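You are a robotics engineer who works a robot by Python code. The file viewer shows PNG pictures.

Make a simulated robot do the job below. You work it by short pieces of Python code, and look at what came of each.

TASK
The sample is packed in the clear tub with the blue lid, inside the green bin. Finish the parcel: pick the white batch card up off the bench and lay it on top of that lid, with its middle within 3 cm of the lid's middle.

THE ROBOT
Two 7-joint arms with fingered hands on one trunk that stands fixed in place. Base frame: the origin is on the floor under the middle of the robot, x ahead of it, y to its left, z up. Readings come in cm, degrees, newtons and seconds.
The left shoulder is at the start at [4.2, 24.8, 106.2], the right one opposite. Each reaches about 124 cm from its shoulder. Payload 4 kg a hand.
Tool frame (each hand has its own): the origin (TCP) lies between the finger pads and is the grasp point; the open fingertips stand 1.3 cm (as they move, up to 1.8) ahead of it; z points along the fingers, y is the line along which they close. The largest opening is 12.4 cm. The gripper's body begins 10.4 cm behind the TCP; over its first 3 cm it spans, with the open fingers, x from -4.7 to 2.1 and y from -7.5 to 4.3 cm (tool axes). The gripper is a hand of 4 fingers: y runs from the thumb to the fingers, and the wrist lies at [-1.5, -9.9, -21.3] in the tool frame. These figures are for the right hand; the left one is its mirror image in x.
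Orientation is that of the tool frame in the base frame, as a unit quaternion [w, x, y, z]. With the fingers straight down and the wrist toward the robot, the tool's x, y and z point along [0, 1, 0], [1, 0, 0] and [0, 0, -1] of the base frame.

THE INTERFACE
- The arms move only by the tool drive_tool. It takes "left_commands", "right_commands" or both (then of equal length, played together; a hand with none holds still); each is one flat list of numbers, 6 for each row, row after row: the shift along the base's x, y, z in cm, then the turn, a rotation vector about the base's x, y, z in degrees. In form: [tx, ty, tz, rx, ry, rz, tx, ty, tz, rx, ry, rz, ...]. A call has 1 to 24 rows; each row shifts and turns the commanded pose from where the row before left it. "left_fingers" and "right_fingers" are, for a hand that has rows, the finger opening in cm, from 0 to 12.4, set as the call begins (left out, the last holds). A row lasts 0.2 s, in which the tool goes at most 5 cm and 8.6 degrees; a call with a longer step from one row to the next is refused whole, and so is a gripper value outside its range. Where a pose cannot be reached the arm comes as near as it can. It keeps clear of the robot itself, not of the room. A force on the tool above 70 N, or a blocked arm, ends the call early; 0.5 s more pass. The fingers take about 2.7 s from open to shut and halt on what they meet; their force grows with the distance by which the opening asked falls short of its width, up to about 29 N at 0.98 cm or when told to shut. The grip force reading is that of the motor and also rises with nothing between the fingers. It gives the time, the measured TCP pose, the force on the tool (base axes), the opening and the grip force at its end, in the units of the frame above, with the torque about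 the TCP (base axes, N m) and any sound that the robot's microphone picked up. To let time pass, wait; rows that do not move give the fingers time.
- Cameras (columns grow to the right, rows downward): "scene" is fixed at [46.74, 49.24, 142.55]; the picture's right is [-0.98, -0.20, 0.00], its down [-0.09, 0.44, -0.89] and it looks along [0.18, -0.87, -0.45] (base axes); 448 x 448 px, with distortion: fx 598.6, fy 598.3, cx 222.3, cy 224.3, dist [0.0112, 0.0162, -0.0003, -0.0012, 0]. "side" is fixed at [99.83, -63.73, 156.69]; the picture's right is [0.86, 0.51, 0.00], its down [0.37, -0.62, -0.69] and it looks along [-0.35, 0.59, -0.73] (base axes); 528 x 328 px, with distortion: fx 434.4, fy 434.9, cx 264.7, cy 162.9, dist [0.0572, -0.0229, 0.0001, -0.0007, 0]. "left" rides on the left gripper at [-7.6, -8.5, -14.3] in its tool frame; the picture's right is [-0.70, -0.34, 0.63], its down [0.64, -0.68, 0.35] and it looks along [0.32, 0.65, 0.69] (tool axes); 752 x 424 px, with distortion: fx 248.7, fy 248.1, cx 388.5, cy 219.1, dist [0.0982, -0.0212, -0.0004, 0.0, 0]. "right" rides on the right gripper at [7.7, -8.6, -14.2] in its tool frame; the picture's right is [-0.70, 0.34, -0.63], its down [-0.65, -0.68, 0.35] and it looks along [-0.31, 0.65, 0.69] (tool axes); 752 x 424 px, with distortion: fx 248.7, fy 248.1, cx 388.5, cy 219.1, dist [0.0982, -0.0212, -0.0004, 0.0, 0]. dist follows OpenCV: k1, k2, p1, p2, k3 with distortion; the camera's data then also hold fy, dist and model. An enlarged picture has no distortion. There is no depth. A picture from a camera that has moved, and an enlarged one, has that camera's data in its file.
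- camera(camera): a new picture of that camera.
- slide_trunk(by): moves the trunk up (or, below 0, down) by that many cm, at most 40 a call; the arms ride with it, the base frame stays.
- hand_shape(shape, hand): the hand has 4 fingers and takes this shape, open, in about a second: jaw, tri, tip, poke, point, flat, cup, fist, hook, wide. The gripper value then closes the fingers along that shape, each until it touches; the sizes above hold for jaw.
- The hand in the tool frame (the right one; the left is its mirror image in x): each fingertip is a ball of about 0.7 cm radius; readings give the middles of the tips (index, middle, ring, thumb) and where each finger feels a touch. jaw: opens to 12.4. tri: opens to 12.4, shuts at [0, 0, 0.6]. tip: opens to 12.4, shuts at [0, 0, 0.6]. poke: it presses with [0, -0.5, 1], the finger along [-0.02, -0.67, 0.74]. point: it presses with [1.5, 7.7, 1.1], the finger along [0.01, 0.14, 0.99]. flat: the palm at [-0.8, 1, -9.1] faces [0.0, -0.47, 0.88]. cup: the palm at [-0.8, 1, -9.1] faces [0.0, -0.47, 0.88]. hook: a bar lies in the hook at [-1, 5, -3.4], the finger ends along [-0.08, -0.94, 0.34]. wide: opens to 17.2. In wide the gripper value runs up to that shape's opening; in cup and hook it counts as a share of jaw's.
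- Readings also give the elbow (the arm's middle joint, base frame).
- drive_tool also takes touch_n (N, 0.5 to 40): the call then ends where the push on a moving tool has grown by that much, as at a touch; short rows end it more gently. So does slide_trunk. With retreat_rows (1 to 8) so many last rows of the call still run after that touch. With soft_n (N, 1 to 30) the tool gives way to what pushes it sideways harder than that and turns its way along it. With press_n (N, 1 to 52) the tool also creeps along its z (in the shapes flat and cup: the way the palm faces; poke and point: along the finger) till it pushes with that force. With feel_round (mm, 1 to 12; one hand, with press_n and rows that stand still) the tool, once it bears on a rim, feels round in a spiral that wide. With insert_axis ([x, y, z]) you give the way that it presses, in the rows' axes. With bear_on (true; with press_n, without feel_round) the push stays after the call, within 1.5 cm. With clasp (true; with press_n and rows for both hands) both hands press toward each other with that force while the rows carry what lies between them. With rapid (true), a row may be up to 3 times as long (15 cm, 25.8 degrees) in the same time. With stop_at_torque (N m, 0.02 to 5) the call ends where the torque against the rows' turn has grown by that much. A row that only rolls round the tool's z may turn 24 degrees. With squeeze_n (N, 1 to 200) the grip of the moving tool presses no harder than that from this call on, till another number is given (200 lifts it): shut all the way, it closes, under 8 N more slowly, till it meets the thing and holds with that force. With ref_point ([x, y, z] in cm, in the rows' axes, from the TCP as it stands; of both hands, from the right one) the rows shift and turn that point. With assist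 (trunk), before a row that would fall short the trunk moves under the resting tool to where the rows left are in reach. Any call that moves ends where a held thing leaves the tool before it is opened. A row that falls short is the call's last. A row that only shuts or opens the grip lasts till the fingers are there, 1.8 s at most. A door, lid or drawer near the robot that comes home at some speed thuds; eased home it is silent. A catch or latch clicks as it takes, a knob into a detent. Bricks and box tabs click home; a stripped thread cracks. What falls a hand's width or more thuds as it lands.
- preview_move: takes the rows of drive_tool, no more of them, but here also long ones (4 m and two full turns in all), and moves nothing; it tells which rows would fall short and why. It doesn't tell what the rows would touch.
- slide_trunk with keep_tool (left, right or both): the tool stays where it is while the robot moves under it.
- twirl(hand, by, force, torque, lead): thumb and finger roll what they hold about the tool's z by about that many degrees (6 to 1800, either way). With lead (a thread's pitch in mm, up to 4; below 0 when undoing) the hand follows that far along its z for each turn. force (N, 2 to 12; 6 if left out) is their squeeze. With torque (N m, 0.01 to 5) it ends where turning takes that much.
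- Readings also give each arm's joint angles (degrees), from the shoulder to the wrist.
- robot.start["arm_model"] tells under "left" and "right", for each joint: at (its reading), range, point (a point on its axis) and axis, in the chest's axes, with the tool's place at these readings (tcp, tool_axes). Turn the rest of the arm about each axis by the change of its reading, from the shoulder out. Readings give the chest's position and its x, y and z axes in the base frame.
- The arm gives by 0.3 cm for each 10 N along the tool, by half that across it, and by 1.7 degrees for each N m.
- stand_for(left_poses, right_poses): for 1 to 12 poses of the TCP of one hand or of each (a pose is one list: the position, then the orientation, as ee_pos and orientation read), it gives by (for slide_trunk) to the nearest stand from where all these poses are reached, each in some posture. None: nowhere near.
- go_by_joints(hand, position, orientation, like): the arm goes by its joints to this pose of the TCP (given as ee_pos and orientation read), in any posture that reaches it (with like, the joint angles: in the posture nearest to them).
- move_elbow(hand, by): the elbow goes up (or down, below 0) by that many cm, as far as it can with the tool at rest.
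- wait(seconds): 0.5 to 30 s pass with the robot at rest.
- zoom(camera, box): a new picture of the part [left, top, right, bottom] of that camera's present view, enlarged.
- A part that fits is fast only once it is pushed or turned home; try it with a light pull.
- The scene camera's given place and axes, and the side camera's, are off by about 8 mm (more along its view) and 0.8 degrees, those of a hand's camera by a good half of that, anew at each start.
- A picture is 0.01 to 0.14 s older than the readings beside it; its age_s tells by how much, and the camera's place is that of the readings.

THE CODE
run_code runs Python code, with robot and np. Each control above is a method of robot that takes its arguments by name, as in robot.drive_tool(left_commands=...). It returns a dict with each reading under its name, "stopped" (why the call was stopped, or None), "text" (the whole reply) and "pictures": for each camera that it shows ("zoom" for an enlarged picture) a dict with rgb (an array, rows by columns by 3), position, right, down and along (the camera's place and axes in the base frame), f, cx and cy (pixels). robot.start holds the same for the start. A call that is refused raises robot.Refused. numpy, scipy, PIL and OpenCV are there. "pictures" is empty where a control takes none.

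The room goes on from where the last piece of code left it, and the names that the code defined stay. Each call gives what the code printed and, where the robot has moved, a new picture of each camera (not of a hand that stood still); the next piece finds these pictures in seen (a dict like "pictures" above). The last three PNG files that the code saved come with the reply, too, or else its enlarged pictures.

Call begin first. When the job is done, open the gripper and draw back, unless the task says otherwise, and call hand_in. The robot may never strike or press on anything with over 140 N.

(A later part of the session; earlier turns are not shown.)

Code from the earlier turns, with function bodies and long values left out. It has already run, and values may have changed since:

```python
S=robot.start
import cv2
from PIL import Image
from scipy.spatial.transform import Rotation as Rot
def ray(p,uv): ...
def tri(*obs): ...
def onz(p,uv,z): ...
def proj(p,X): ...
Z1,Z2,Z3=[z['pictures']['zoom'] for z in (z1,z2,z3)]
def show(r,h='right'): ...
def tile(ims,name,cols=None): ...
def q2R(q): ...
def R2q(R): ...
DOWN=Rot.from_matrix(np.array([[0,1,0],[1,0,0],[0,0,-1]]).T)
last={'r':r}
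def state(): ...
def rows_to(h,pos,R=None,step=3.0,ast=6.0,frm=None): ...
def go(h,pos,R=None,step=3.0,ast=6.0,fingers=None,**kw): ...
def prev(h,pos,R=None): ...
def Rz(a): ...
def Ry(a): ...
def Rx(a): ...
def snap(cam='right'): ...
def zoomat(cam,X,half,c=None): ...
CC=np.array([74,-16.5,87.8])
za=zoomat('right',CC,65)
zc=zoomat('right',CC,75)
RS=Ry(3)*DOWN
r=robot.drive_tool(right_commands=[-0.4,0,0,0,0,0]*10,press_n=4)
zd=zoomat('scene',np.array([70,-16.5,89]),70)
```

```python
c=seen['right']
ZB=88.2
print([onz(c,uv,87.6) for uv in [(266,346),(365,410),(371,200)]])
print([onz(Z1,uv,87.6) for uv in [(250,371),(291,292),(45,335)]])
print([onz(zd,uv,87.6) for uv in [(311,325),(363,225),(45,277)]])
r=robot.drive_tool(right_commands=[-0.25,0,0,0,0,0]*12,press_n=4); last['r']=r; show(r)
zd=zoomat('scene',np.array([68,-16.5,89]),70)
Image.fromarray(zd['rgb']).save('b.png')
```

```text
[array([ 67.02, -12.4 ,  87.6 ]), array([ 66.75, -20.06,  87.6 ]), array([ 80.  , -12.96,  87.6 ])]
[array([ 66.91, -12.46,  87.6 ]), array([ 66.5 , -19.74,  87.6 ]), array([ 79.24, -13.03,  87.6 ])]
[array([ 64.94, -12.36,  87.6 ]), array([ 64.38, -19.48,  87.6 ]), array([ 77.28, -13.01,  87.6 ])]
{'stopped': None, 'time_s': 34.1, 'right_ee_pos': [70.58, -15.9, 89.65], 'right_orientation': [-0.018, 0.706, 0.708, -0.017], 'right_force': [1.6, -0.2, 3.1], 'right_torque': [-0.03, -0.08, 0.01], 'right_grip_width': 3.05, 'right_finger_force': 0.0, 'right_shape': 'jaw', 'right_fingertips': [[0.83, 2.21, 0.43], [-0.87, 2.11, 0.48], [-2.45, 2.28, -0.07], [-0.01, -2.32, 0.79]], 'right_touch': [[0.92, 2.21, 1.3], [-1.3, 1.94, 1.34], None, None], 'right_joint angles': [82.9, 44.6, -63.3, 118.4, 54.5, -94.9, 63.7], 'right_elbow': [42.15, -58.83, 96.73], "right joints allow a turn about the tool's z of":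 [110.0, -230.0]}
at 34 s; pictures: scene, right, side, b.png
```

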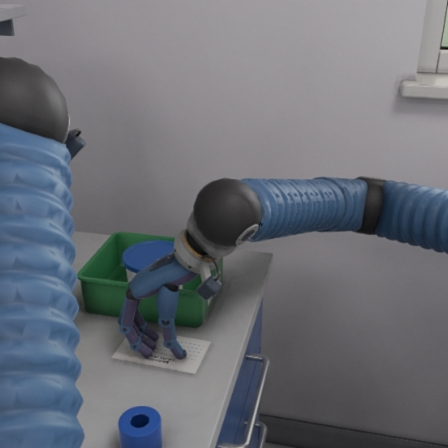

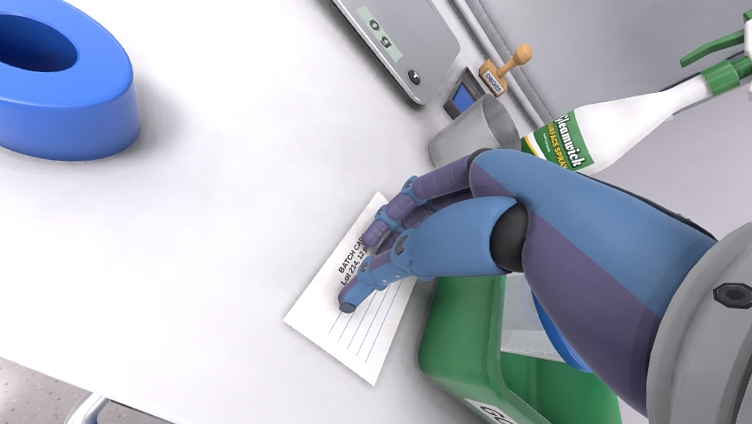

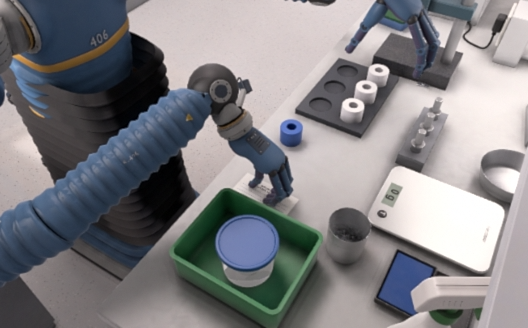

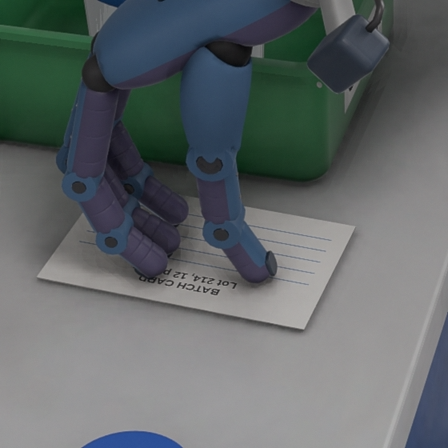

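```python
c=seen['right']
print([onz(c,uv,87.6) for uv in [(283,320),(374,386),(378,190)]])
print([onz(zd,uv,87.6) for uv in [(304,328),(354,227),(38,276)]])
r=go('right',[70.6,-15.9,90.8],RS,step=0.5)
RS=Ry(6)*DOWN
r=go('right',[74.0,-16.2,90.5],RS,step=1)
r=robot.drive_tool(right_commands=[0,0,-0.1,0,0,0]*15,touch_n=2); last['r']=r; show(r)
r=robot.drive_tool(right_commands=[0]*6*3+[-0.3,0,0,0,0,0]*20,press_n=3); last['r']=r; show(r)
zd=zoomat('scene',np.array([66,-16.5,89]),70)
Image.fromarray(zd['rgb']).save('b.png')
```

```text
[array([ 65.42, -12.38,  87.6 ]), array([ 65.04, -20.04,  87.6 ]), array([ 78.36, -13.01,  87.6 ])]
[array([ 63.4 , -12.28,  87.6 ]), array([ 62.84, -19.41,  87.6 ]), array([ 75.73, -13.19,  87.6 ])]
right [70.44, -15.92, 90.59] [-0.02, 0.71, 0.704, -0.019] F [1.2, -0.6, 0.5] w 3.02 0.1
right [73.92, -16.1, 90.52] [-0.036, 0.707, 0.706, -0.038] F [-0.1, -0.1, 0.5] w 3.07 0.1
{'stopped': "stopped in row 11 (right hand): the force on the tool changed by as much as was asked; the commanded pose now lies on the row's line, as far along as the tool got", 'time_s': 39.0, 'right_ee_pos': [74.05, -16.13, 89.72], 'right_orientation': [-0.034, 0.707, 0.706, -0.036], 'right_force': [0.9, -0.4, 2.5], 'right_torque': [0.0, -0.05, 0.03], 'right_grip_width': 2.97, 'right_finger_force': 0.0, 'right_shape': 'jaw', 'right_fingertips': [[0.83, 2.21, 0.43], [-0.87, 2.11, 0.48], [-2.45, 2.28, -0.07], [-0.01, -2.32, 0.79]], 'right_touch': [[0.66, 2.21, 1.28], None, None, None], 'right_joint angles': [83.5, 42.4, -62.8, 111.8, 56.5, -94.9, 59.6], 'right_elbow': [43.92, -57.62, 96.75], "right joints allow a turn about the tool's z of": [120.0, -220.0]}
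{'stopped': None, 'time_s': 44.0, 'right_ee_pos': [68.05, -16.23, 89.78], 'right_orientation': [-0.034, 0.706, 0.706, -0.036], 'right_force': [0.5, 0.7, 2.8], 'right_torque': [0.0, -0.08, 0.03], 'right_grip_width': 3.0, 'right_finger_force': 0.1, 'right_shape': 'jaw', 'right_fingertips': [[0.83, 2.21, 0.43], [-0.87, 2.11, 0.48], [-2.45, 2.28, -0.07], [-0.01, -2.32, 0.79]], 'right_touch': [[0.67, 2.19, 1.29], None, None, None], 'right_joint angles': [82.0, 45.0, -61.5, 120.2, 57.3, -97.9, 64.2], 'right_elbow': [42.07, -59.27, 96.09], "right joints allow a turn about the tool's z of": [110.0, -230.0]}
at 44 s; pictures: scene, right, side, b.png
```

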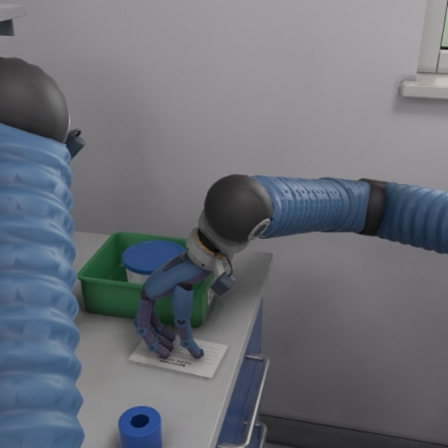

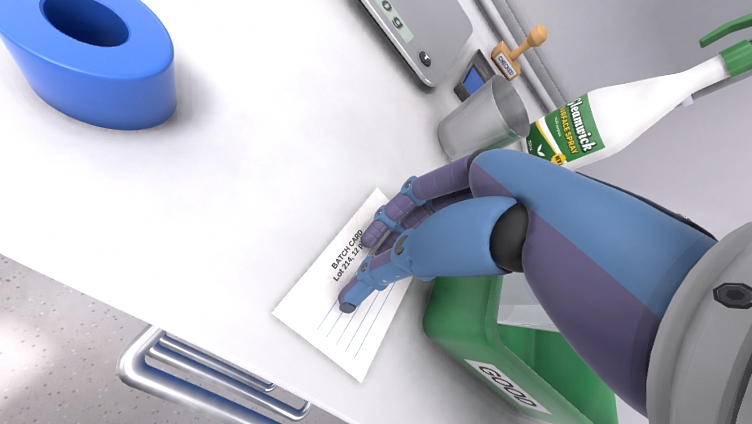

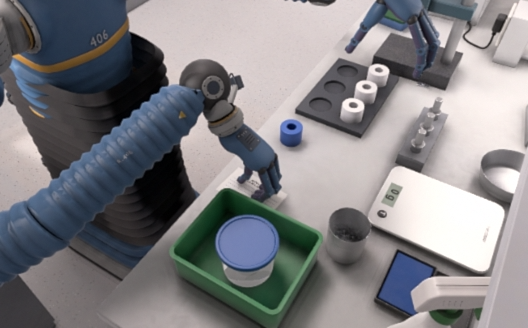

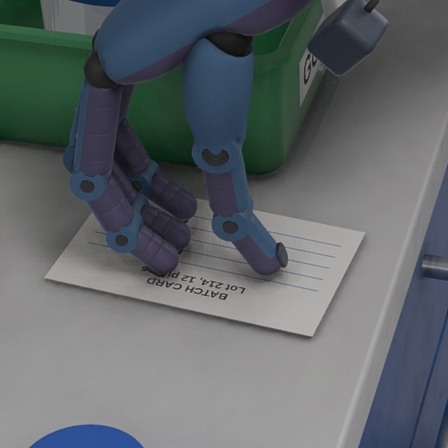

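```python
c=seen['right']
print([onz(c,uv,87.6) for uv in [(272,313),(361,382),(377,186)]])
print('edge',[onz(c,uv,87.6) for uv in [(0,254),(150,324),(340,420)]])
def stroke(x0,L,y=-16.2):
    p=last['r']['right_ee_pos']
    go('right',[p[0],p[1],90.9],RS,step=0.5)
    go('right',[x0,y,90.5],RS,step=1)
    r=robot.drive_tool(right_commands=[0,0,-0.1,0,0,0]*15,touch_n=2); last['r']=r; print(r['right_ee_pos'],r.get('right_touch'))
    r=robot.drive_tool(right_commands=[0]*6*3+[-L/20,0,0,0,0,0]*20,press_n=3); last['r']=r; show(r)
stroke(71.3,6.5)
zd=zoomat('scene',np.array([63,-16.5,89]),70)
Image.fromarray(zd['rgb']).save('b.png')
```

```text
[array([ 62.99, -11.96,  87.6 ]), array([ 62.38, -19.52,  87.6 ]), array([ 75.88, -12.93,  87.6 ])]
edge [array([60.21, -2.35, 87.6 ]), array([60.24, -7.77, 87.6 ]), array([ 60.24, -19.17,  87.6 ])]
right [68.21, -16.32, 90.89] [-0.038, 0.706, 0.707, -0.039] F [-0.1, -0.4, -1.2] w 2.97 0.1
right [71.08, -16.06, 90.63] [-0.04, 0.706, 0.706, -0.035] F [0.8, 0.1, -0.1] w 2.97 0.0
[71.13, -16.16, 89.83] None
{'stopped': None, 'time_s': 53.7, 'right_ee_pos': [64.79, -16.06, 89.78], 'right_orientation': [-0.041, 0.706, 0.706, -0.033], 'right_force': [0.6, 0.0, 3.0], 'right_torque': [0.05, -0.1, 0.05], 'right_grip_width': 2.98, 'right_finger_force': 0.1, 'right_shape': 'jaw', 'right_fingertips': [[0.83, 2.21, 0.43], [-0.87, 2.11, 0.48], [-2.45, 2.28, -0.07], [-0.01, -2.32, 0.79]], 'right_touch': [[0.46, 2.2, 1.24], None, None, None], 'right_joint angles': [80.4, 46.0, -59.7, 124.5, 58.0, -99.8, 66.7], 'right_elbow': [41.45, -59.61, 95.9], "right joints allow a turn about the tool's z of": [120.0, -230.0]}
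at 54 s; pictures: scene, right, side, b.png
```

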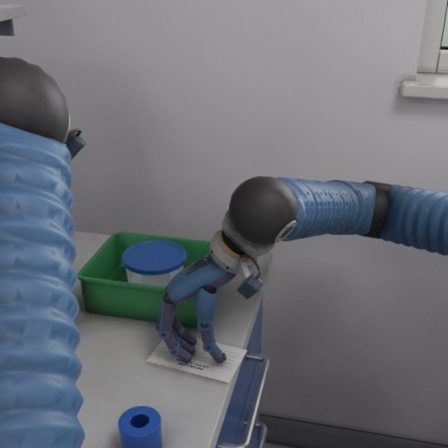

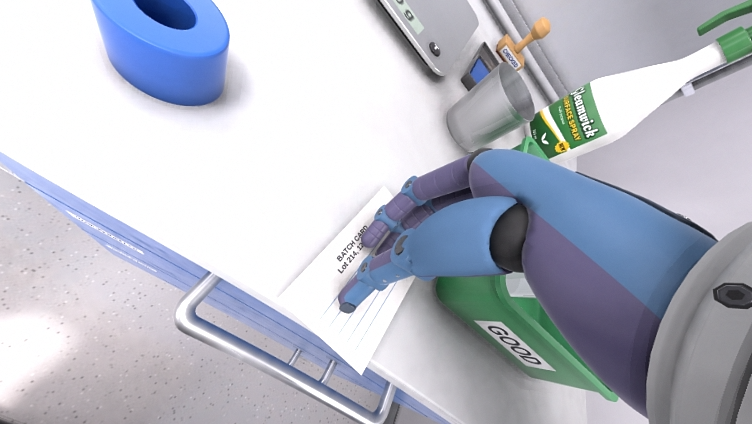

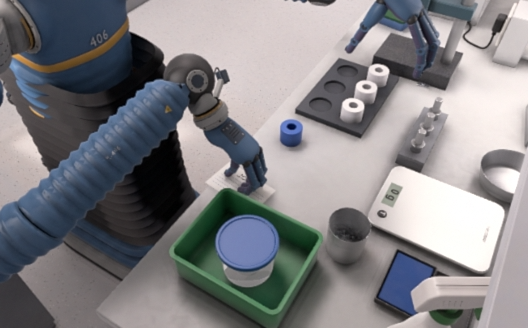

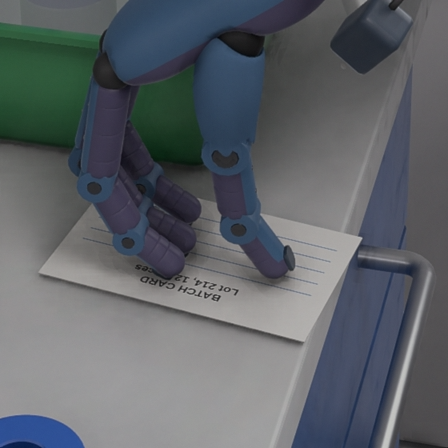

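```python
c=seen['right']
print([onz(c,uv,87.6) for uv in [(278,294),(362,375),(384,186)]])
print([onz(zd,uv,87.6) for uv in [(305,341),(362,237),(39,271)]])
stroke(68.6,6.0,y=-17.4)
zd=zoomat('scene',np.array([61,-16.5,89]),70)
Image.fromarray(zd['rgb']).save('b.png')
```

```text
[array([ 60.75, -11.56,  87.6 ]), array([ 59.49, -19.4 ,  87.6 ]), array([ 73.31, -13.47,  87.6 ])]
[array([ 58.48, -11.47,  87.6 ]), array([ 57.29, -18.66,  87.6 ]), array([ 70.75, -13.46,  87.6 ])]
right [64.67, -15.91, 90.63] [-0.037, 0.707, 0.705, -0.039] F [-0.1, -0.3, -0.2] w 3.06 0.2
right [68.78, -17.54, 90.69] [-0.037, 0.707, 0.705, -0.039] F [-0.5, -0.8, -0.6] w 3.06 0.0
[68.8, -17.56, 89.78] [[0.65, 2.23, 1.32], None, None, None]
{'stopped': None, 'time_s': 63.9, 'right_ee_pos': [62.72, -17.48, 89.78], 'right_orientation': [-0.036, 0.703, 0.709, -0.036], 'right_force': [0.0, -0.4, 2.3], 'right_torque': [0.01, -0.03, -0.01], 'right_grip_width': 3.04, 'right_finger_force': 0.1, 'right_shape': 'jaw', 'right_fingertips': [[0.72, 2.25, 0.49], [-0.87, 2.11, 0.48], [-2.45, 2.28, -0.07], [-0.01, -2.32, 0.79]], 'right_touch': [[0.77, 2.11, 1.25], None, None, None], 'right_joint angles': [79.0, 48.1, -58.1, 127.5, 58.5, -100.7, 66.4], 'right_elbow': [39.49, -61.38, 95.16], "right joints allow a turn about the tool's z of": [120.0, -230.0]}
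at 64 s; pictures: scene, right, side, b.png
```

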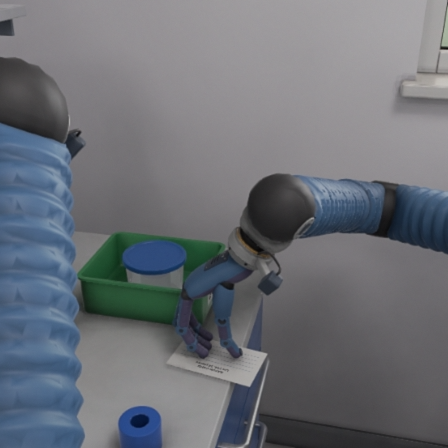

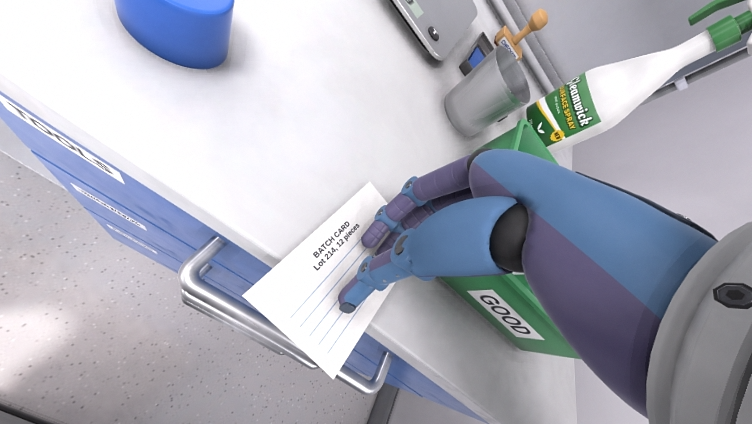

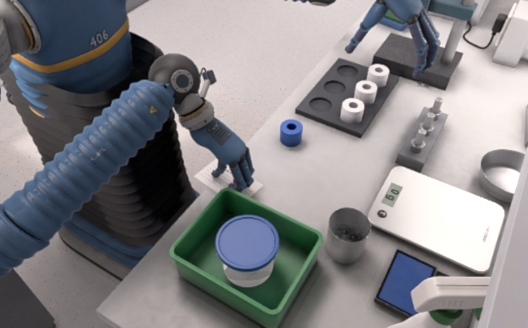

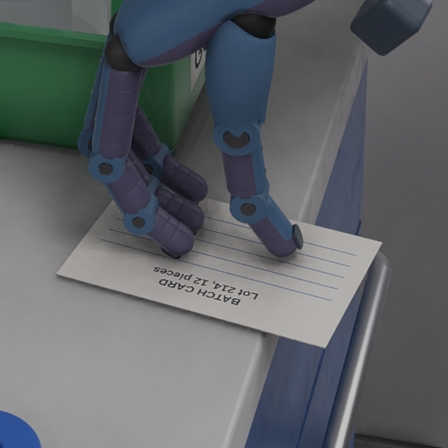

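```python
c=seen['right']
print([onz(c,uv,87.6) for uv in [(242,295),(334,378),(371,182)]])
print([onz(zd,uv,87.6) for uv in [(326,344),(381,243),(57,273)]])
p=last['r']['right_ee_pos']
go('right',[p[0],p[1],91.5],RS,step=0.4)
go('right',[56,-20,100],DOWN,step=2)
ze=zoomat('right',np.array([63,-16.5,88]),75)
Image.fromarray(ze['rgb']).save('a.png')
def PU(pitch,yaw=0):
    # thumb on top, tool z pitched down by 'pitch', heading 'yaw'
    a=np.radians(pitch); z=np.array([np.cos(a),0,-np.sin(a)]); y=np.array([-np.sin(a),0,-np.cos(a)])
    return Rz(yaw)*Rot.from_matrix(np.array([np.cross(y,z),y,z]).T)
for pit in (20,30,40,50):
    print(pit,robot.stand_for(right_poses=[[57,-15,88]+R2q(PU(pit)),[71,-30,96]+R2q(PU(pit))])['text'])
```

```text
[array([ 57.46, -11.37,  87.6 ]), array([ 56.33, -18.95,  87.6 ]), array([ 70.16, -13.54,  87.6 ])]
[array([ 55.7 , -11.48,  87.6 ]), array([ 54.37, -18.4 ,  87.6 ]), array([ 67.9, -13.5,  87.6])]
right [62.63, -17.46, 91.34] [-0.037, 0.707, 0.705, -0.038] F [-0.1, 0.9, 0.1] w 3.04 0.1
right [56.18, -20.06, 100.01] [-0.001, 0.708, 0.706, -0.004] F [-0.8, -0.5, -0.3] w 3.04 0.1
20 by: 10.0
30 by: 0.0
40 by: 0.0
50 by: 0.0
at 67 s; pictures: scene, right, side, a.png
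```

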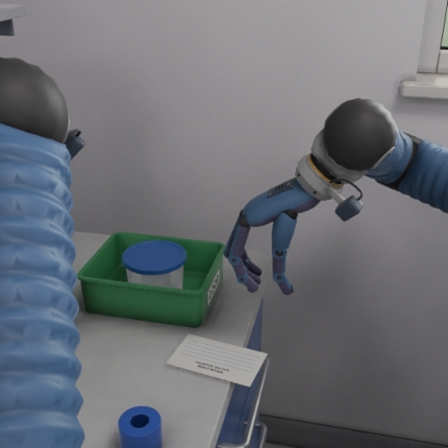

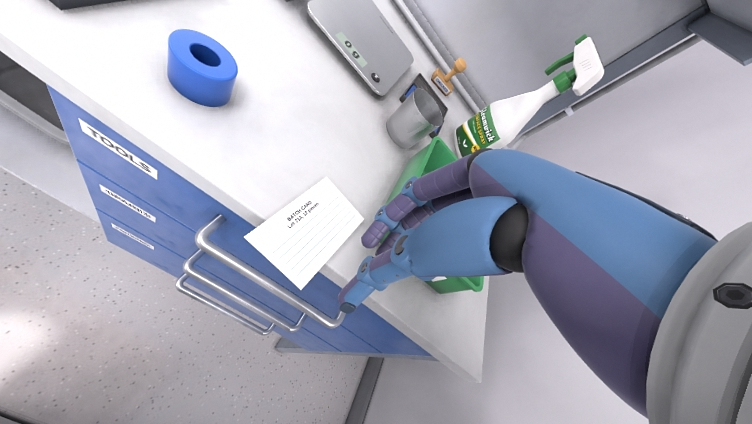

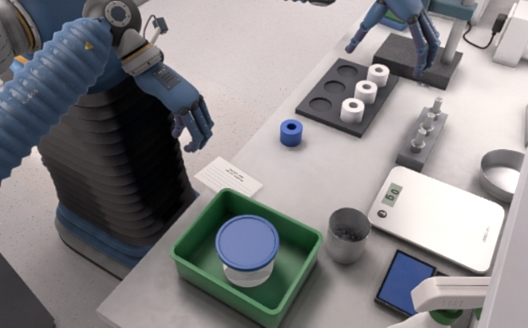

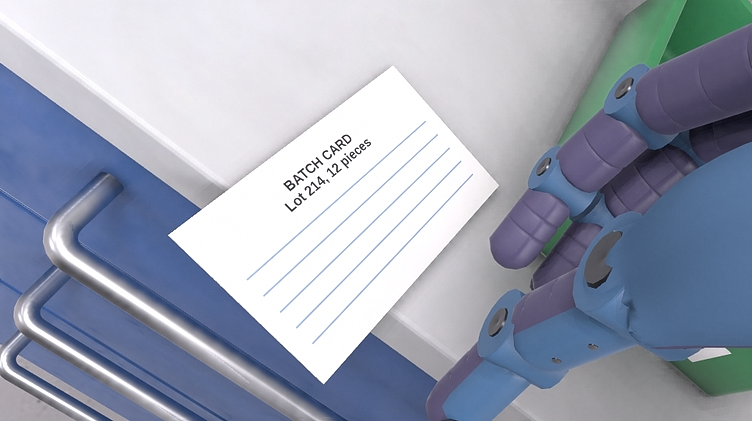

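```python
print([onz(ze,uv,87.6) for uv in [(168,235),(324,384),(392,65),(498,186)]])
ax=np.array([0.5,0,-0.866])
rows=[[-2/24,0,3/24]+list(-180/24*ax)]*24
print(robot.preview_move(right_commands=[float(x) for row in rows for x in row])['text'])
# camera mounts in the tool frames
def mount(s,h):
    R=q2R(s[h+'_orientation']); p=s['pictures'][h]
    return R.inv().apply(p['position']-np.array(s[h+'_ee_pos'])), R.inv().as_matrix()@np.array([p['right'],p['down'],p['along']]).T
ML=mount(S,'left'); MR=mount(S,'right'); print(ML,MR)
def campose(h,pos,R):
    M=ML if h=='left' else MR
    A=R.as_matrix()@M[1]; c=dict(S['pictures'][h]); c.update(position=np.array(pos)+R.apply(M[0]),right=A[:,0],down=A[:,1],along=A[:,2]); return c
for nm,R in (('yaw-90',Rz(-90)*DOWN),('a',Rz(-90)*Ry(-40)*DOWN),('b',Rz(-60)*Ry(-50)*DOWN),('c',Rz(-50)*Ry(-70)*DOWN)):
    pos=np.array([58,8,100]); c=campose('left',pos,R)
    print(nm,c['position'].round(1),proj(c,np.array([[57,-15,88],[71,-30,96.]])).round(), (pos+R.apply([1.5,-9.9,-21.3])).round(1))
```

```text
[array([ 57.58, -11.53,  87.6 ]), array([ 56.42, -19.09,  87.6 ]), array([ 70.24, -13.46,  87.6 ]), array([ 69.02, -21.05,  87.6 ])]
every row is in reach
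right fingertips at the last pose, as now bent (base frame): [[53.5, -20.9, 100.7], [53.4, -19.2, 100.7], [53.0, -17.6, 100.9], [55.9, -20.1, 104.5]]
(array([ -7.77      ,  -8.53041857, -14.27592586]), array([[-0.6964    ,  0.6448    ,  0.3151    ],
       [-0.33550686, -0.68061849,  0.65135553],
       [ 0.63435164,  0.34792676,  0.69036018]])) (array([  7.62     ,  -8.689739 , -14.0354742]), array([[-0.6967    , -0.645     , -0.3142    ],
       [ 0.3369094 , -0.68072019,  0.65045893],
       [-0.6334556 ,  0.34732704,  0.69156272]]))
yaw-90 [ 50.2  16.5 114.3] [[397. 171.]
 [294. 158.]] [ 59.5  17.9 121.3]
a [ 50.2  23.7 105.5] [[471. 251.]
 [390. 236.]] [ 59.5  29.3 110. ]
b [ 43.1  18.3 102.6] [[574. 234.]
 [482. 197.]] [ 48.   28.4 106.1]
c [41.5 15.5 96.9] [[694. 275.]
 [570. 227.]] [44.1 26.9 98. ]
at 67 s; pictures: scene, side
```

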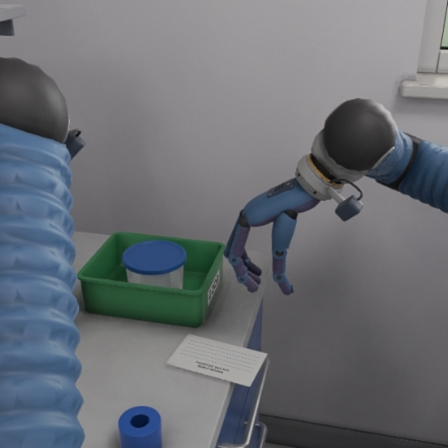

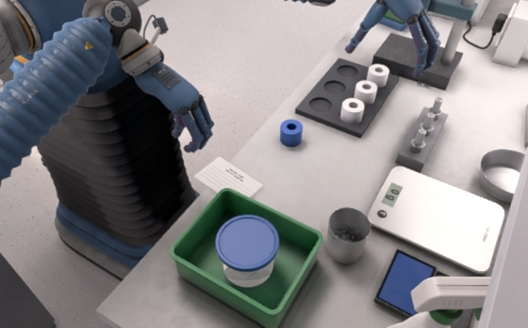

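```python
go('right',[64.5,-17.3,93.5],RS,step=1.5)
go('right',[64.6,-17.4,90.6],RS,step=0.7)
r=robot.drive_tool(right_commands=[0,0,-0.1,0,0,0]*15,touch_n=2); last['r']=r; print(r['right_ee_pos'],r.get('right_touch'))
r=robot.drive_tool(right_commands=[0]*6*3+[-0.25,0,0,0,0,0]*6,press_n=3); last['r']=r; show(r)
p=last['r']['right_ee_pos']
go('right',[p[0],p[1],91.5],RS,step=0.4)
go('right',[56,-20,100],DOWN,step=2)
ze=zoomat('right',np.array([63,-16.5,88]),75); se=last['r']
Image.fromarray(ze['rgb']).save('a.png')
go('right',[54,-20,103],DOWN,step=2)
r=robot.drive_tool(right_commands=([0,0,0]+[float(x) for x in -180/24*ax/np.linalg.norm(ax)])*24); last['r']=r; show(r)
```

```text
right [64.29, -17.34, 93.45] [-0.036, 0.707, 0.706, -0.035] F [0.4, -0.3, 0.3] w 3.04 0.0
right [64.65, -17.4, 90.79] [-0.036, 0.707, 0.706, -0.035] F [-0.3, -0.1, 0.0] w 3.04 0.1
[64.71, -17.38, 89.66] [[0.6, 2.14, 1.32], None, None, None]
{'stopped': None, 'time_s': 75.9, 'right_ee_pos': [63.25, -17.51, 89.75], 'right_orientation': [-0.037, 0.707, 0.706, -0.035], 'right_force': [0.8, -0.4, 3.6], 'right_torque': [0.03, -0.03, -0.01], 'right_grip_width': 2.94, 'right_finger_force': 0.0, 'right_shape': 'jaw', 'right_fingertips': [[0.72, 2.25, 0.49], [-0.87, 2.11, 0.48], [-2.45, 2.28, -0.07], [-0.01, -2.32, 0.79]], 'right_touch': [[0.64, 2.26, 1.33], None, None, None], 'right_joint angles': [85.3, 49.8, -65.2, 126.8, 60.7, -96.6, 69.0], 'right_elbow': [39.55, -62.45, 98.79], "right joints allow a turn about the tool's z of": [120.0, -230.0]}
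right [63.16, -17.51, 91.35] [-0.036, 0.704, 0.708, -0.038] F [1.4, -0.2, -0.7] w 3.07 0.0
right [55.97, -20.15, 100.14] [-0.001, 0.709, 0.706, -0.003] F [-0.5, -0.2, 0.2] w 3.07 0.0
right [54.01, -19.83, 102.96] [0.001, 0.705, 0.709, 0.0] F [0.2, -0.3, -0.1] w 3.07 0.0
{'stopped': None, 'time_s': 85.4, 'right_ee_pos': [54.11, -19.73, 102.82], 'right_orientation': [-0.351, 0.616, -0.611, 0.353], 'right_force': [-0.5, 0.3, 0.6], 'right_torque': [0.0, -0.02, 0.0], 'right_grip_width': 3.07, 'right_finger_force': 0.1, 'right_shape': 'jaw', 'right_fingertips': [[0.78, 2.2, 0.36], [-0.87, 2.11, 0.48], [-2.45, 2.28, -0.07], [-0.01, -2.32, 0.79]], 'right_joint angles': [104.0, 53.3, -68.4, 141.6, 88.8, -103.1, -94.3], 'right_elbow': [37.49, -64.53, 110.23], "right joints allow a turn about the tool's z of": [50.0, -50.0]}
at 85 s; pictures: scene, right, side, a.png
```

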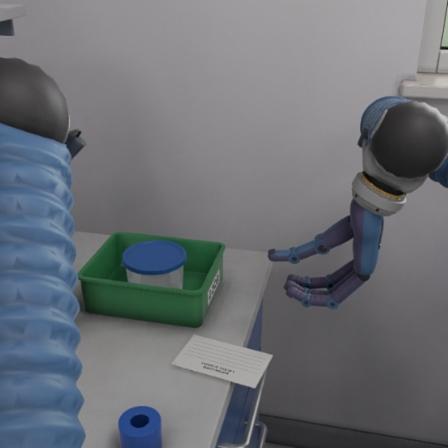

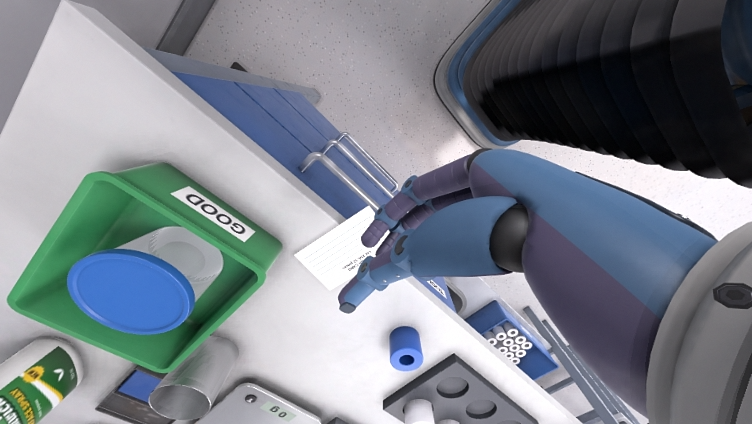

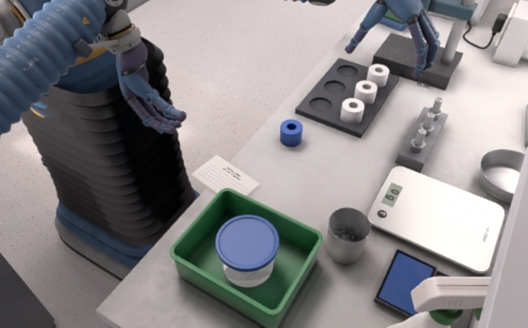

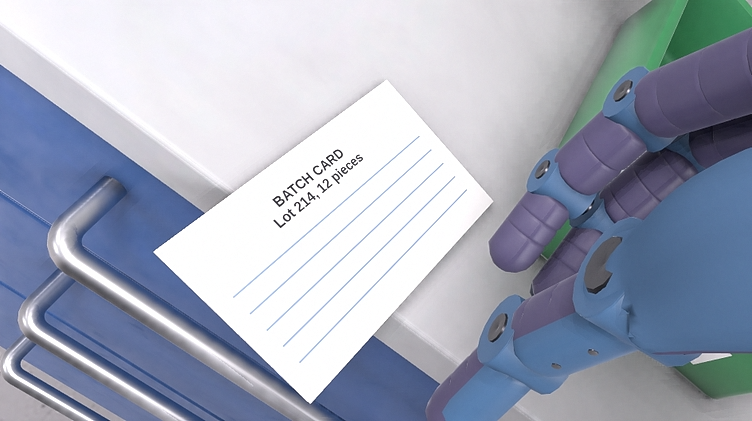

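```python
cardc=[onz(ze,uv,87.6) for uv in [(153,252),(311,404),(387,79),(494,201)]]; print(cardc)
print('edge',[onz(ze,uv,87.6) for uv in [(0,8),(225,190),(395,320)]])
for nm,pos,R in (('a',[58,8,101],Rz(-90)*Ry(-40)*DOWN),('b',[60,8,101],Rz(-60)*Ry(-50)*DOWN),('c',[64,5,101],Rz(-50)*Ry(-70)*DOWN),('d',[64,6,101],Rz(-60)*Ry(-70)*DOWN)):
    print(nm); prev('left',pos,R)
    c=campose('left',pos,R)
    print(c['position'].round(1),proj(c,np.array([[57,-15,88],[71,-30,96.],[54,-20,103]])).round())
```

```text
[array([ 56.85, -11.63,  87.6 ]), array([ 55.61, -19.17,  87.6 ]), array([ 69.53, -13.77,  87.6 ]), array([ 68.27, -21.34,  87.6 ])]
edge [array([60.59, -2.79, 87.6 ]), array([ 60.24, -11.94,  87.6 ]), array([ 60.18, -20.21,  87.6 ])]
a
every row is in reach
left fingertips at the last pose, as now bent (base frame): [[57.1, 2.5, 105.2], [58.8, 2.5, 105.2], [60.5, 2.7, 105.6], [57.9, 13.3, 96.6]]
[ 50.2  23.7 106.5] [[476. 255.]
 [393. 239.]
 [426. 172.]]
b
every row is in reach
left fingertips at the last pose, as now bent (base frame): [[61.6, 3.5, 106.1], [63.0, 4.3, 106.1], [64.4, 5.5, 106.5], [57.7, 11.8, 95.7]]
[ 45.1  18.3 103.6] [[599. 233.]
 [493. 195.]
 [539. 111.]]
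c
every row is in reach
left fingertips at the last pose, as now bent (base frame): [[65.1, 2.4, 107.4], [66.4, 3.5, 107.4], [67.4, 4.9, 107.7], [62.4, 6.8, 94.6]]
[47.5 12.5 97.9] [[814. 274.]
 [599. 218.]
 [662.  79.]]
d
every row is in reach
left fingertips at the last pose, as now bent (base frame): [[64.6, 3.2, 107.4], [66.1, 4.1, 107.4], [67.3, 5.3, 107.7], [62.7, 8.0, 94.6]]
[49.1 16.3 97.9] [[740. 282.]
 [562. 241.]
 [617. 124.]]
at 85 s; pictures: scene, side
```

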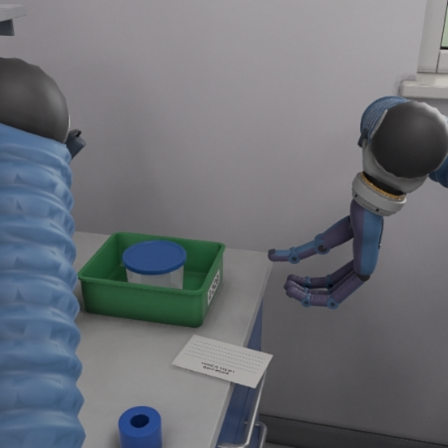

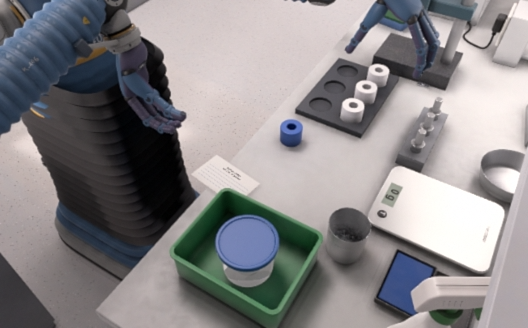

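```python
RLb=Rz(-60)*Ry(-50)*DOWN
go('left',[66,9,109],Rz(-30)*Ry(-20)*DOWN,step=2,ast=4,fingers=2)
r=go('left',[60,8,101],RLb,step=2,ast=4)
print(r['left_elbow'],r['left_joint angles'],r['right_ee_pos'])
zf=zoomat('left',np.array([52,-20,105]),70)
Image.fromarray(zf['rgb']).save('a.png')
```

```text
left [65.96, 8.91, 109.19] [0.149, 0.851, 0.496, 0.087] F [-0.5, -0.1, -0.2] w 2.12 0.0
left [59.91, 8.19, 100.82] [0.41, 0.876, 0.231, 0.109] F [-0.1, 0.5, -0.3] w 2.1 0.1
[28.96, 64.14, 82.34] [50.0, 51.3, -29.2, 134.7, 73.1, -35.1, 6.1] [53.88, -19.64, 102.97]
at 91 s; pictures: scene, left, side, a.png
```

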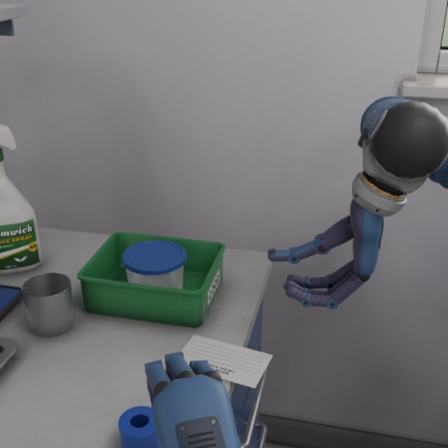

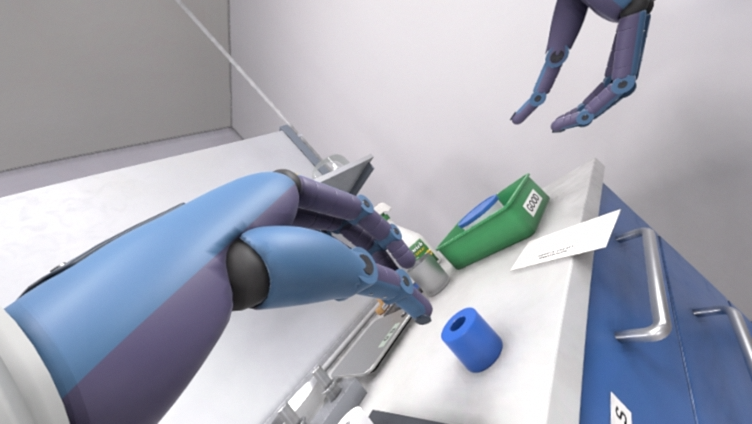

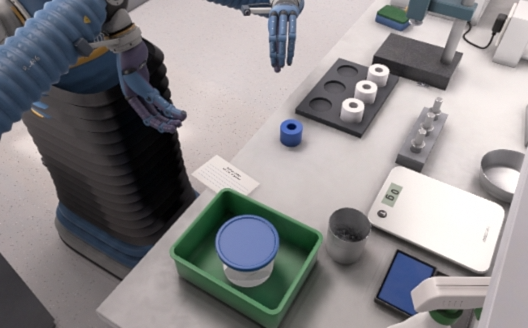

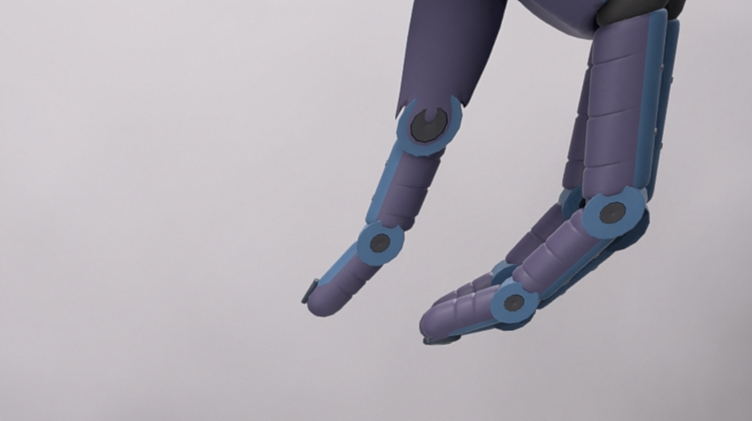

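```python
def ortho(c,O,U,V,ur,vr,s=40,grid=1,marks=()):
    # picture resampled on the plane O+u*U+v*V, v up
    us=np.arange(ur[0],ur[1],1/s); vs=np.arange(vr[1],vr[0],-1/s)
    uu,vv=np.meshgrid(us,vs)
    X=np.array(O)+uu[...,None]*np.array(U)+vv[...,None]*np.array(V)
    Xc=(X-c['position'])@np.array([c['right'],c['down'],c['along']]).T
    x=Xc[...,0]/Xc[...,2]; y=Xc[...,1]/Xc[...,2]
    d=np.array(c.get('dist',np.zeros(5))); r2=x*x+y*y; k=1+d[0]*r2+d[1]*r2*r2
    im=cv2.remap(np.ascontiguousarray(c['rgb']).astype(np.uint8),(x*k*c['f']+c['cx']).astype(np.float32),(y*k*c.get('fy',c['f'])+c['cy']).astype(np.float32),cv2.INTER_CUBIC)
    ov=im.copy()
    for u in np.arange(np.ceil(ur[0]),ur[1],grid):
        px=int((u-ur[0])*s); cv2.line(ov,(px,0),(px,im.shape[0]),(255,0,0),1)
    for v in np.arange(np.ceil(vr[0]),vr[1],grid):
        py=int((vr[1]-v)*s); cv2.line(ov,(0,py),(im.shape[1],py),(255,0,0),1)
    im=cv2.addWeighted(im,0.8,ov,0.2,0)
    for u in np.arange(np.ceil(ur[0]),ur[1],2*grid): cv2.putText(im,'%g'%u,(int((u-ur[0])*s)+2,12),0,0.4,(200,0,0),1)
    for v in np.arange(np.ceil(vr[0]),vr[1],2*grid): cv2.putText(im,'%g'%v,(2,int((vr[1]-v)*s)-2),0,0.4,(200,0,0),1)
    for m in marks:
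        o=np.array(c['position']); n=np.cross(U,V); w=np.array(m)-o; Q=o+w*((np.array(O)-o)@n)/(w@n)-O
        cv2.circle(im,(int((Q@U-ur[0])*s),int((vr[1]-Q@V)*s)),3,(255,255,0),-1)
    return im
def tips(r,h='right'):
    return np.array(r[h+'_ee_pos'])+q2R(r[h+'_orientation']).apply(r[h+'_fingertips'])
def sideview(r,ur=(-9,5),vr=(-5,7),half=60,s=40,off=[-2,0,1]):
    p=np.array(r['right_ee_pos'])
    z=zoomat('left',p+off,half)
    return ortho(z,p,np.array([1,0,0]),np.array([0,0,1]),ur,vr,s=s,marks=tips(r))
ims=[]
robot.drive_tool(right_commands=[0]*6,right_fingers=0.15); r=state(); show(r); ims.append(sideview(r))
robot.hand_shape(shape='tri',hand='right')
robot.drive_tool(right_commands=[0]*6,right_fingers=0.15); robot.wait(seconds=1.5); r=state(); show(r); ims.append(sideview(r))
tile(ims,'a.png')
```

```text
{'stopped': None, 'time_s': 94.7, 'right_ee_pos': [54.07, -19.69, 102.93], 'right_orientation': [-0.35, 0.615, -0.611, 0.354], 'right_force': [0.4, 0.7, 0.0], 'right_mean force': [-0.2, 0.09, 0.17], 'right_torque': [-0.01, 0.04, 0.0], 'right_grip_width': 0.02, 'right_finger_force': 29.2, 'right_shape': 'jaw', 'right_fingertips': [[0.83, 0.31, 0.57], [-0.92, 0.41, 0.47], [-2.51, 0.41, 0.05], [0.0, -0.27, 0.47]], 'right_joint angles': [104.2, 53.4, -68.2, 141.3, 89.0, -103.2, -94.3], 'right_elbow': [37.76, -64.34, 109.79]}
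{'stopped': None, 'time_s': 102.3, 'right_ee_pos': [54.07, -19.69, 102.93], 'right_orientation': [-0.35, 0.615, -0.611, 0.354], 'right_force': [-0.5, 0.0, 1.3], 'right_mean force': [-0.31, -0.07, 0.09], 'right_torque': [-0.03, 0.0, 0.0], 'right_grip_width': 0.01, 'right_finger_force': 29.1, 'right_shape': 'tri', 'right_fingertips': [[0.92, 0.17, 0.3], [-0.97, -0.55, -0.15], [-2.44, -0.97, -6.7], [0.09, 1.16, 0.36]], 'right_joint angles': [104.2, 53.4, -68.2, 141.3, 89.0, -103.2, -94.3], 'right_elbow': [37.76, -64.34, 109.79]}
at 102 s; pictures: scene, right, side, a.png
```

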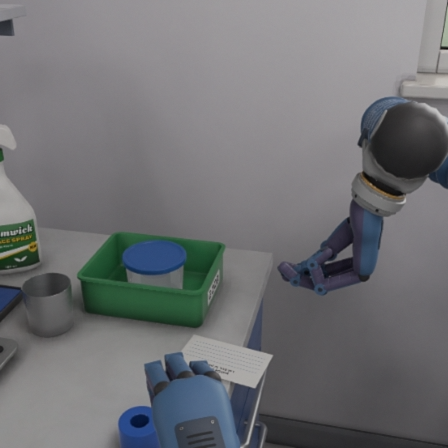

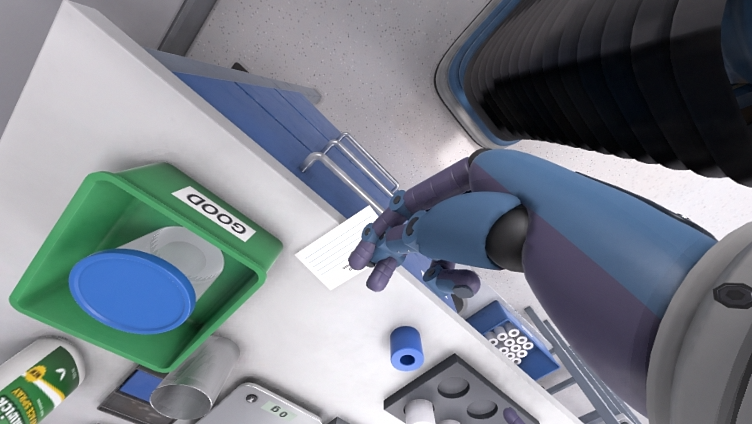

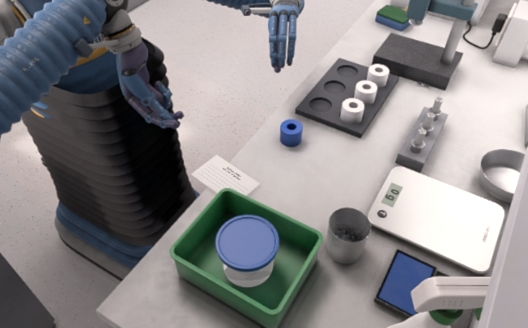

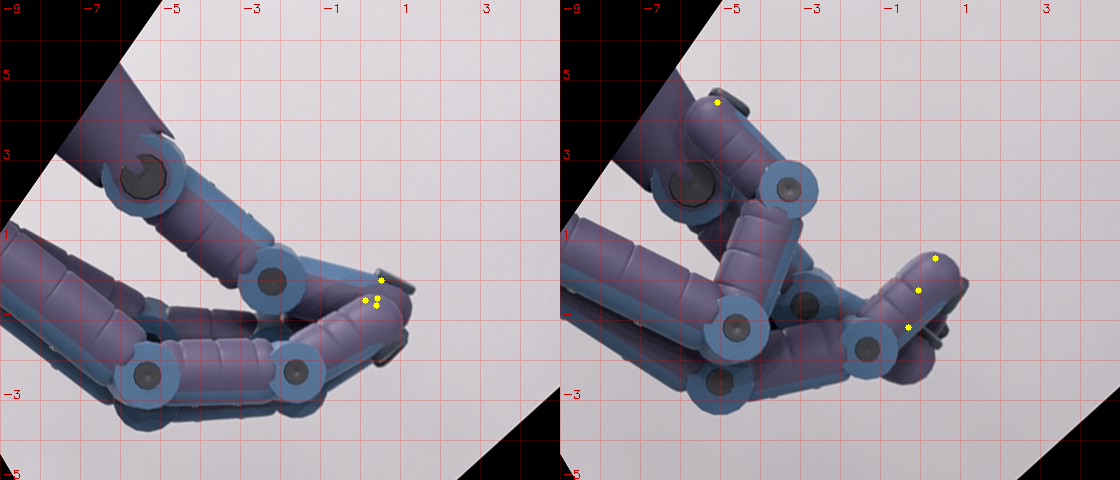

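```python
robot.drive_tool(right_commands=[0]*6,right_fingers=2.0); robot.wait(seconds=1); r=state()
prev('right',[52,-16,100],PU(20,-9))
r=go('right',[54,-16,100],PU(20,-9),step=1,ast=3); show(r)
ims=[]
robot.drive_tool(right_commands=[0]*6,right_fingers=0.5); robot.wait(seconds=1); r=state(); show(r); ims.append(sideview(r))
r=robot.drive_tool(right_commands=[0]*6,right_fingers=0,squeeze_n=4); show(r)
for i in range(3):
    r=state(); print(r['right_grip_width'],r['right_finger_force'],r['right_fingertips'])
ims.append(sideview(r))
tile(ims,'a.png')
```

```text
right hand would fall short: row 1 (row 1: joint 4 at its end (1 is at the shoulder); short by 2.9 cm and 8.0 degrees; the last pose is in reach with the trunk moved by -10.0 cm; with assist the robot looks for a place from which the rows are in reach)
right fingertips at the last pose, as now bent (base frame): [[51.9, -17.0, 99.4], [51.8, -15.0, 99.7], [46.5, -12.8, 103.2], [51.9, -16.2, 98.5]]
right [54.19, -17.11, 100.92] [0.365, -0.56, 0.621, -0.409] F [-0.2, -0.3, 0.7] w 0.01 0.1
{'stopped': None, 'time_s': 112.4, 'right_ee_pos': [54.19, -17.11, 100.92], 'right_orientation': [0.365, -0.56, 0.621, -0.409], 'right_force': [-0.2, -0.3, 0.7], 'right_torque': [0.01, 0.01, -0.01], 'right_grip_width': 0.01, 'right_finger_force': 0.1, 'right_shape': 'tri', 'right_fingertips': [[0.93, 0.48, 0.26], [-0.95, 0.34, -0.3], [-2.44, -0.97, -6.7], [0.15, 1.37, 0.37]], 'right_joint angles': [107.4, 48.6, -76.2, 144.0, 79.8, -103.1, -81.8], 'right_elbow': [40.6, -61.64, 111.73], 'right hand out of reach, approached as far as the arm can': 'row 4 (row 4: joint 4 at its end (1 is at the shoulder); short by 0.5 cm and 1.0 degrees)', "right joints allow a turn about the tool's z of": [0.0, -60.0]}
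{'stopped': None, 'time_s': 119.2, 'right_ee_pos': [54.17, -17.1, 100.89], 'right_orientation': [0.365, -0.561, 0.621, -0.409], 'right_force': [0.2, -0.3, -0.1], 'right_mean force': [-0.02, -0.21, -0.01], 'right_torque': [0.03, -0.04, 0.01], 'right_grip_width': 0.01, 'right_finger_force': 0.1, 'right_shape': 'tri', 'right_fingertips': [[0.76, 0.29, 0.2], [-0.95, -0.03, -0.38], [-2.44, -0.97, -6.7], [0.04, 1.14, 0.4]], 'right_joint angles': [107.4, 48.6, -76.2, 144.0, 79.8, -103.1, -81.9], 'right_elbow': [40.6, -61.64, 111.73]}
{'stopped': None, 'time_s': 124.5, 'right_ee_pos': [54.17, -17.1, 100.89], 'right_orientation': [0.365, -0.561, 0.621, -0.409], 'right_force': [0.1, -0.2, 0.7], 'right_mean force': [-0.09, 0.02, 0.02], 'right_torque': [-0.01, 0.01, -0.01], 'right_grip_width': 0.01, 'right_finger_force': 4.2, 'right_shape': 'tri', 'right_fingertips': [[0.79, -0.03, 0.35], [-1.03, -0.22, -0.31], [-2.44, -0.97, -6.7], [0.07, 1.03, 0.57]], 'right_joint angles': [107.4, 48.6, -76.2, 144.0, 79.8, -103.1, -81.9], 'right_elbow': [40.6, -61.64, 111.73], "right joints allow a turn about the tool's z of": [0.0, -60.0]}
0.01 4.2 [[0.79, -0.03, 0.35], [-1.03, -0.22, -0.31], [-2.44, -0.97, -6.7], [0.07, 1.03, 0.57]]
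0.01 4.5 [[0.79, -0.03, 0.35], [-1.03, -0.22, -0.31], [-2.44, -0.97, -6.7], [0.07, 1.03, 0.57]]
0.01 4.8 [[0.79, -0.03, 0.35], [-1.03, -0.22, -0.31], [-2.44, -0.97, -6.7], [0.07, 1.03, 0.57]]
at 126 s; pictures: scene, right, side, a.png
```

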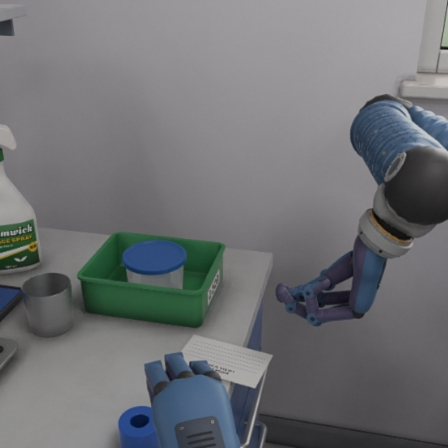

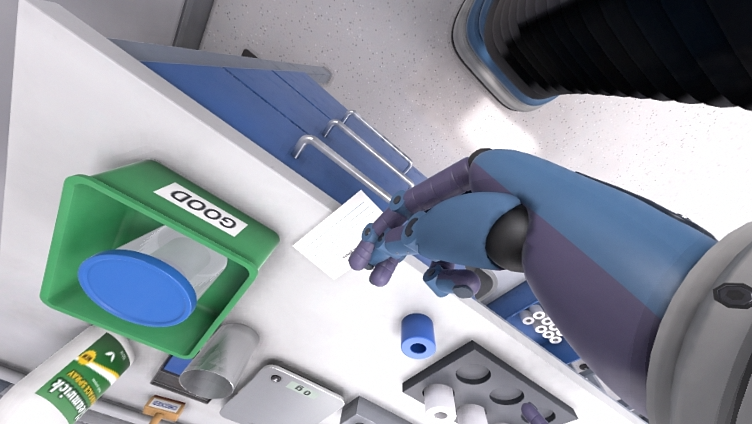

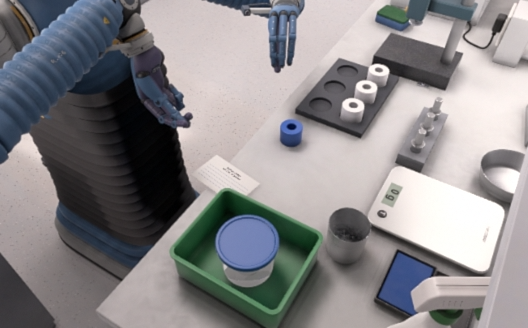

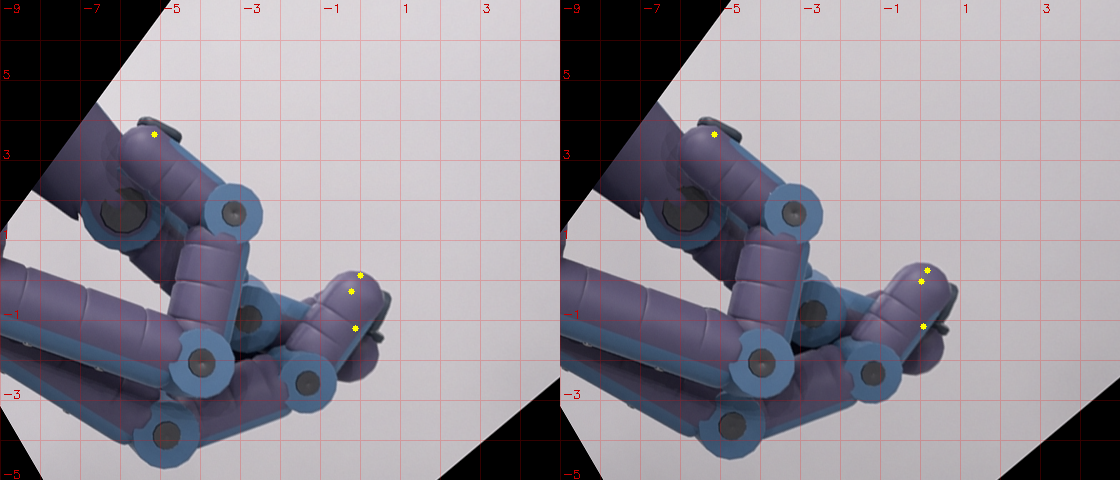

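```python
robot.drive_tool(right_commands=[0]*6,right_fingers=8,squeeze_n=200); robot.wait(seconds=1); r=state(); show(r)
print(robot.stand_for(right_poses=[[53,-15,87]+R2q(PU(18,-10)),[57.5,-15.6,88]+R2q(PU(18,-10)),[58,-18,102]+R2q(PU(18,-10)),[71,-30,97]+R2q(PU(50))])['text'])
```

```text
{'stopped': None, 'time_s': 130.8, 'right_ee_pos': [54.17, -17.1, 100.89], 'right_orientation': [0.365, -0.561, 0.621, -0.409], 'right_force': [-0.2, 0.4, -0.7], 'right_mean force': [-0.08, 0.04, 0.0], 'right_torque': [-0.02, 0.0, -0.01], 'right_grip_width': 8.06, 'right_finger_force': 0.0, 'right_shape': 'tri', 'right_fingertips': [[0.9, 4.68, 0.48], [-0.97, 4.73, 0.53], [-2.44, -0.97, -6.7], [-0.02, -4.86, 0.4]], 'right_joint angles': [107.4, 48.6, -76.2, 144.0, 79.8, -103.1, -81.9], 'right_elbow': [40.6, -61.64, 111.73]}
by: 10.0
at 131 s; pictures: scene, right, side
```

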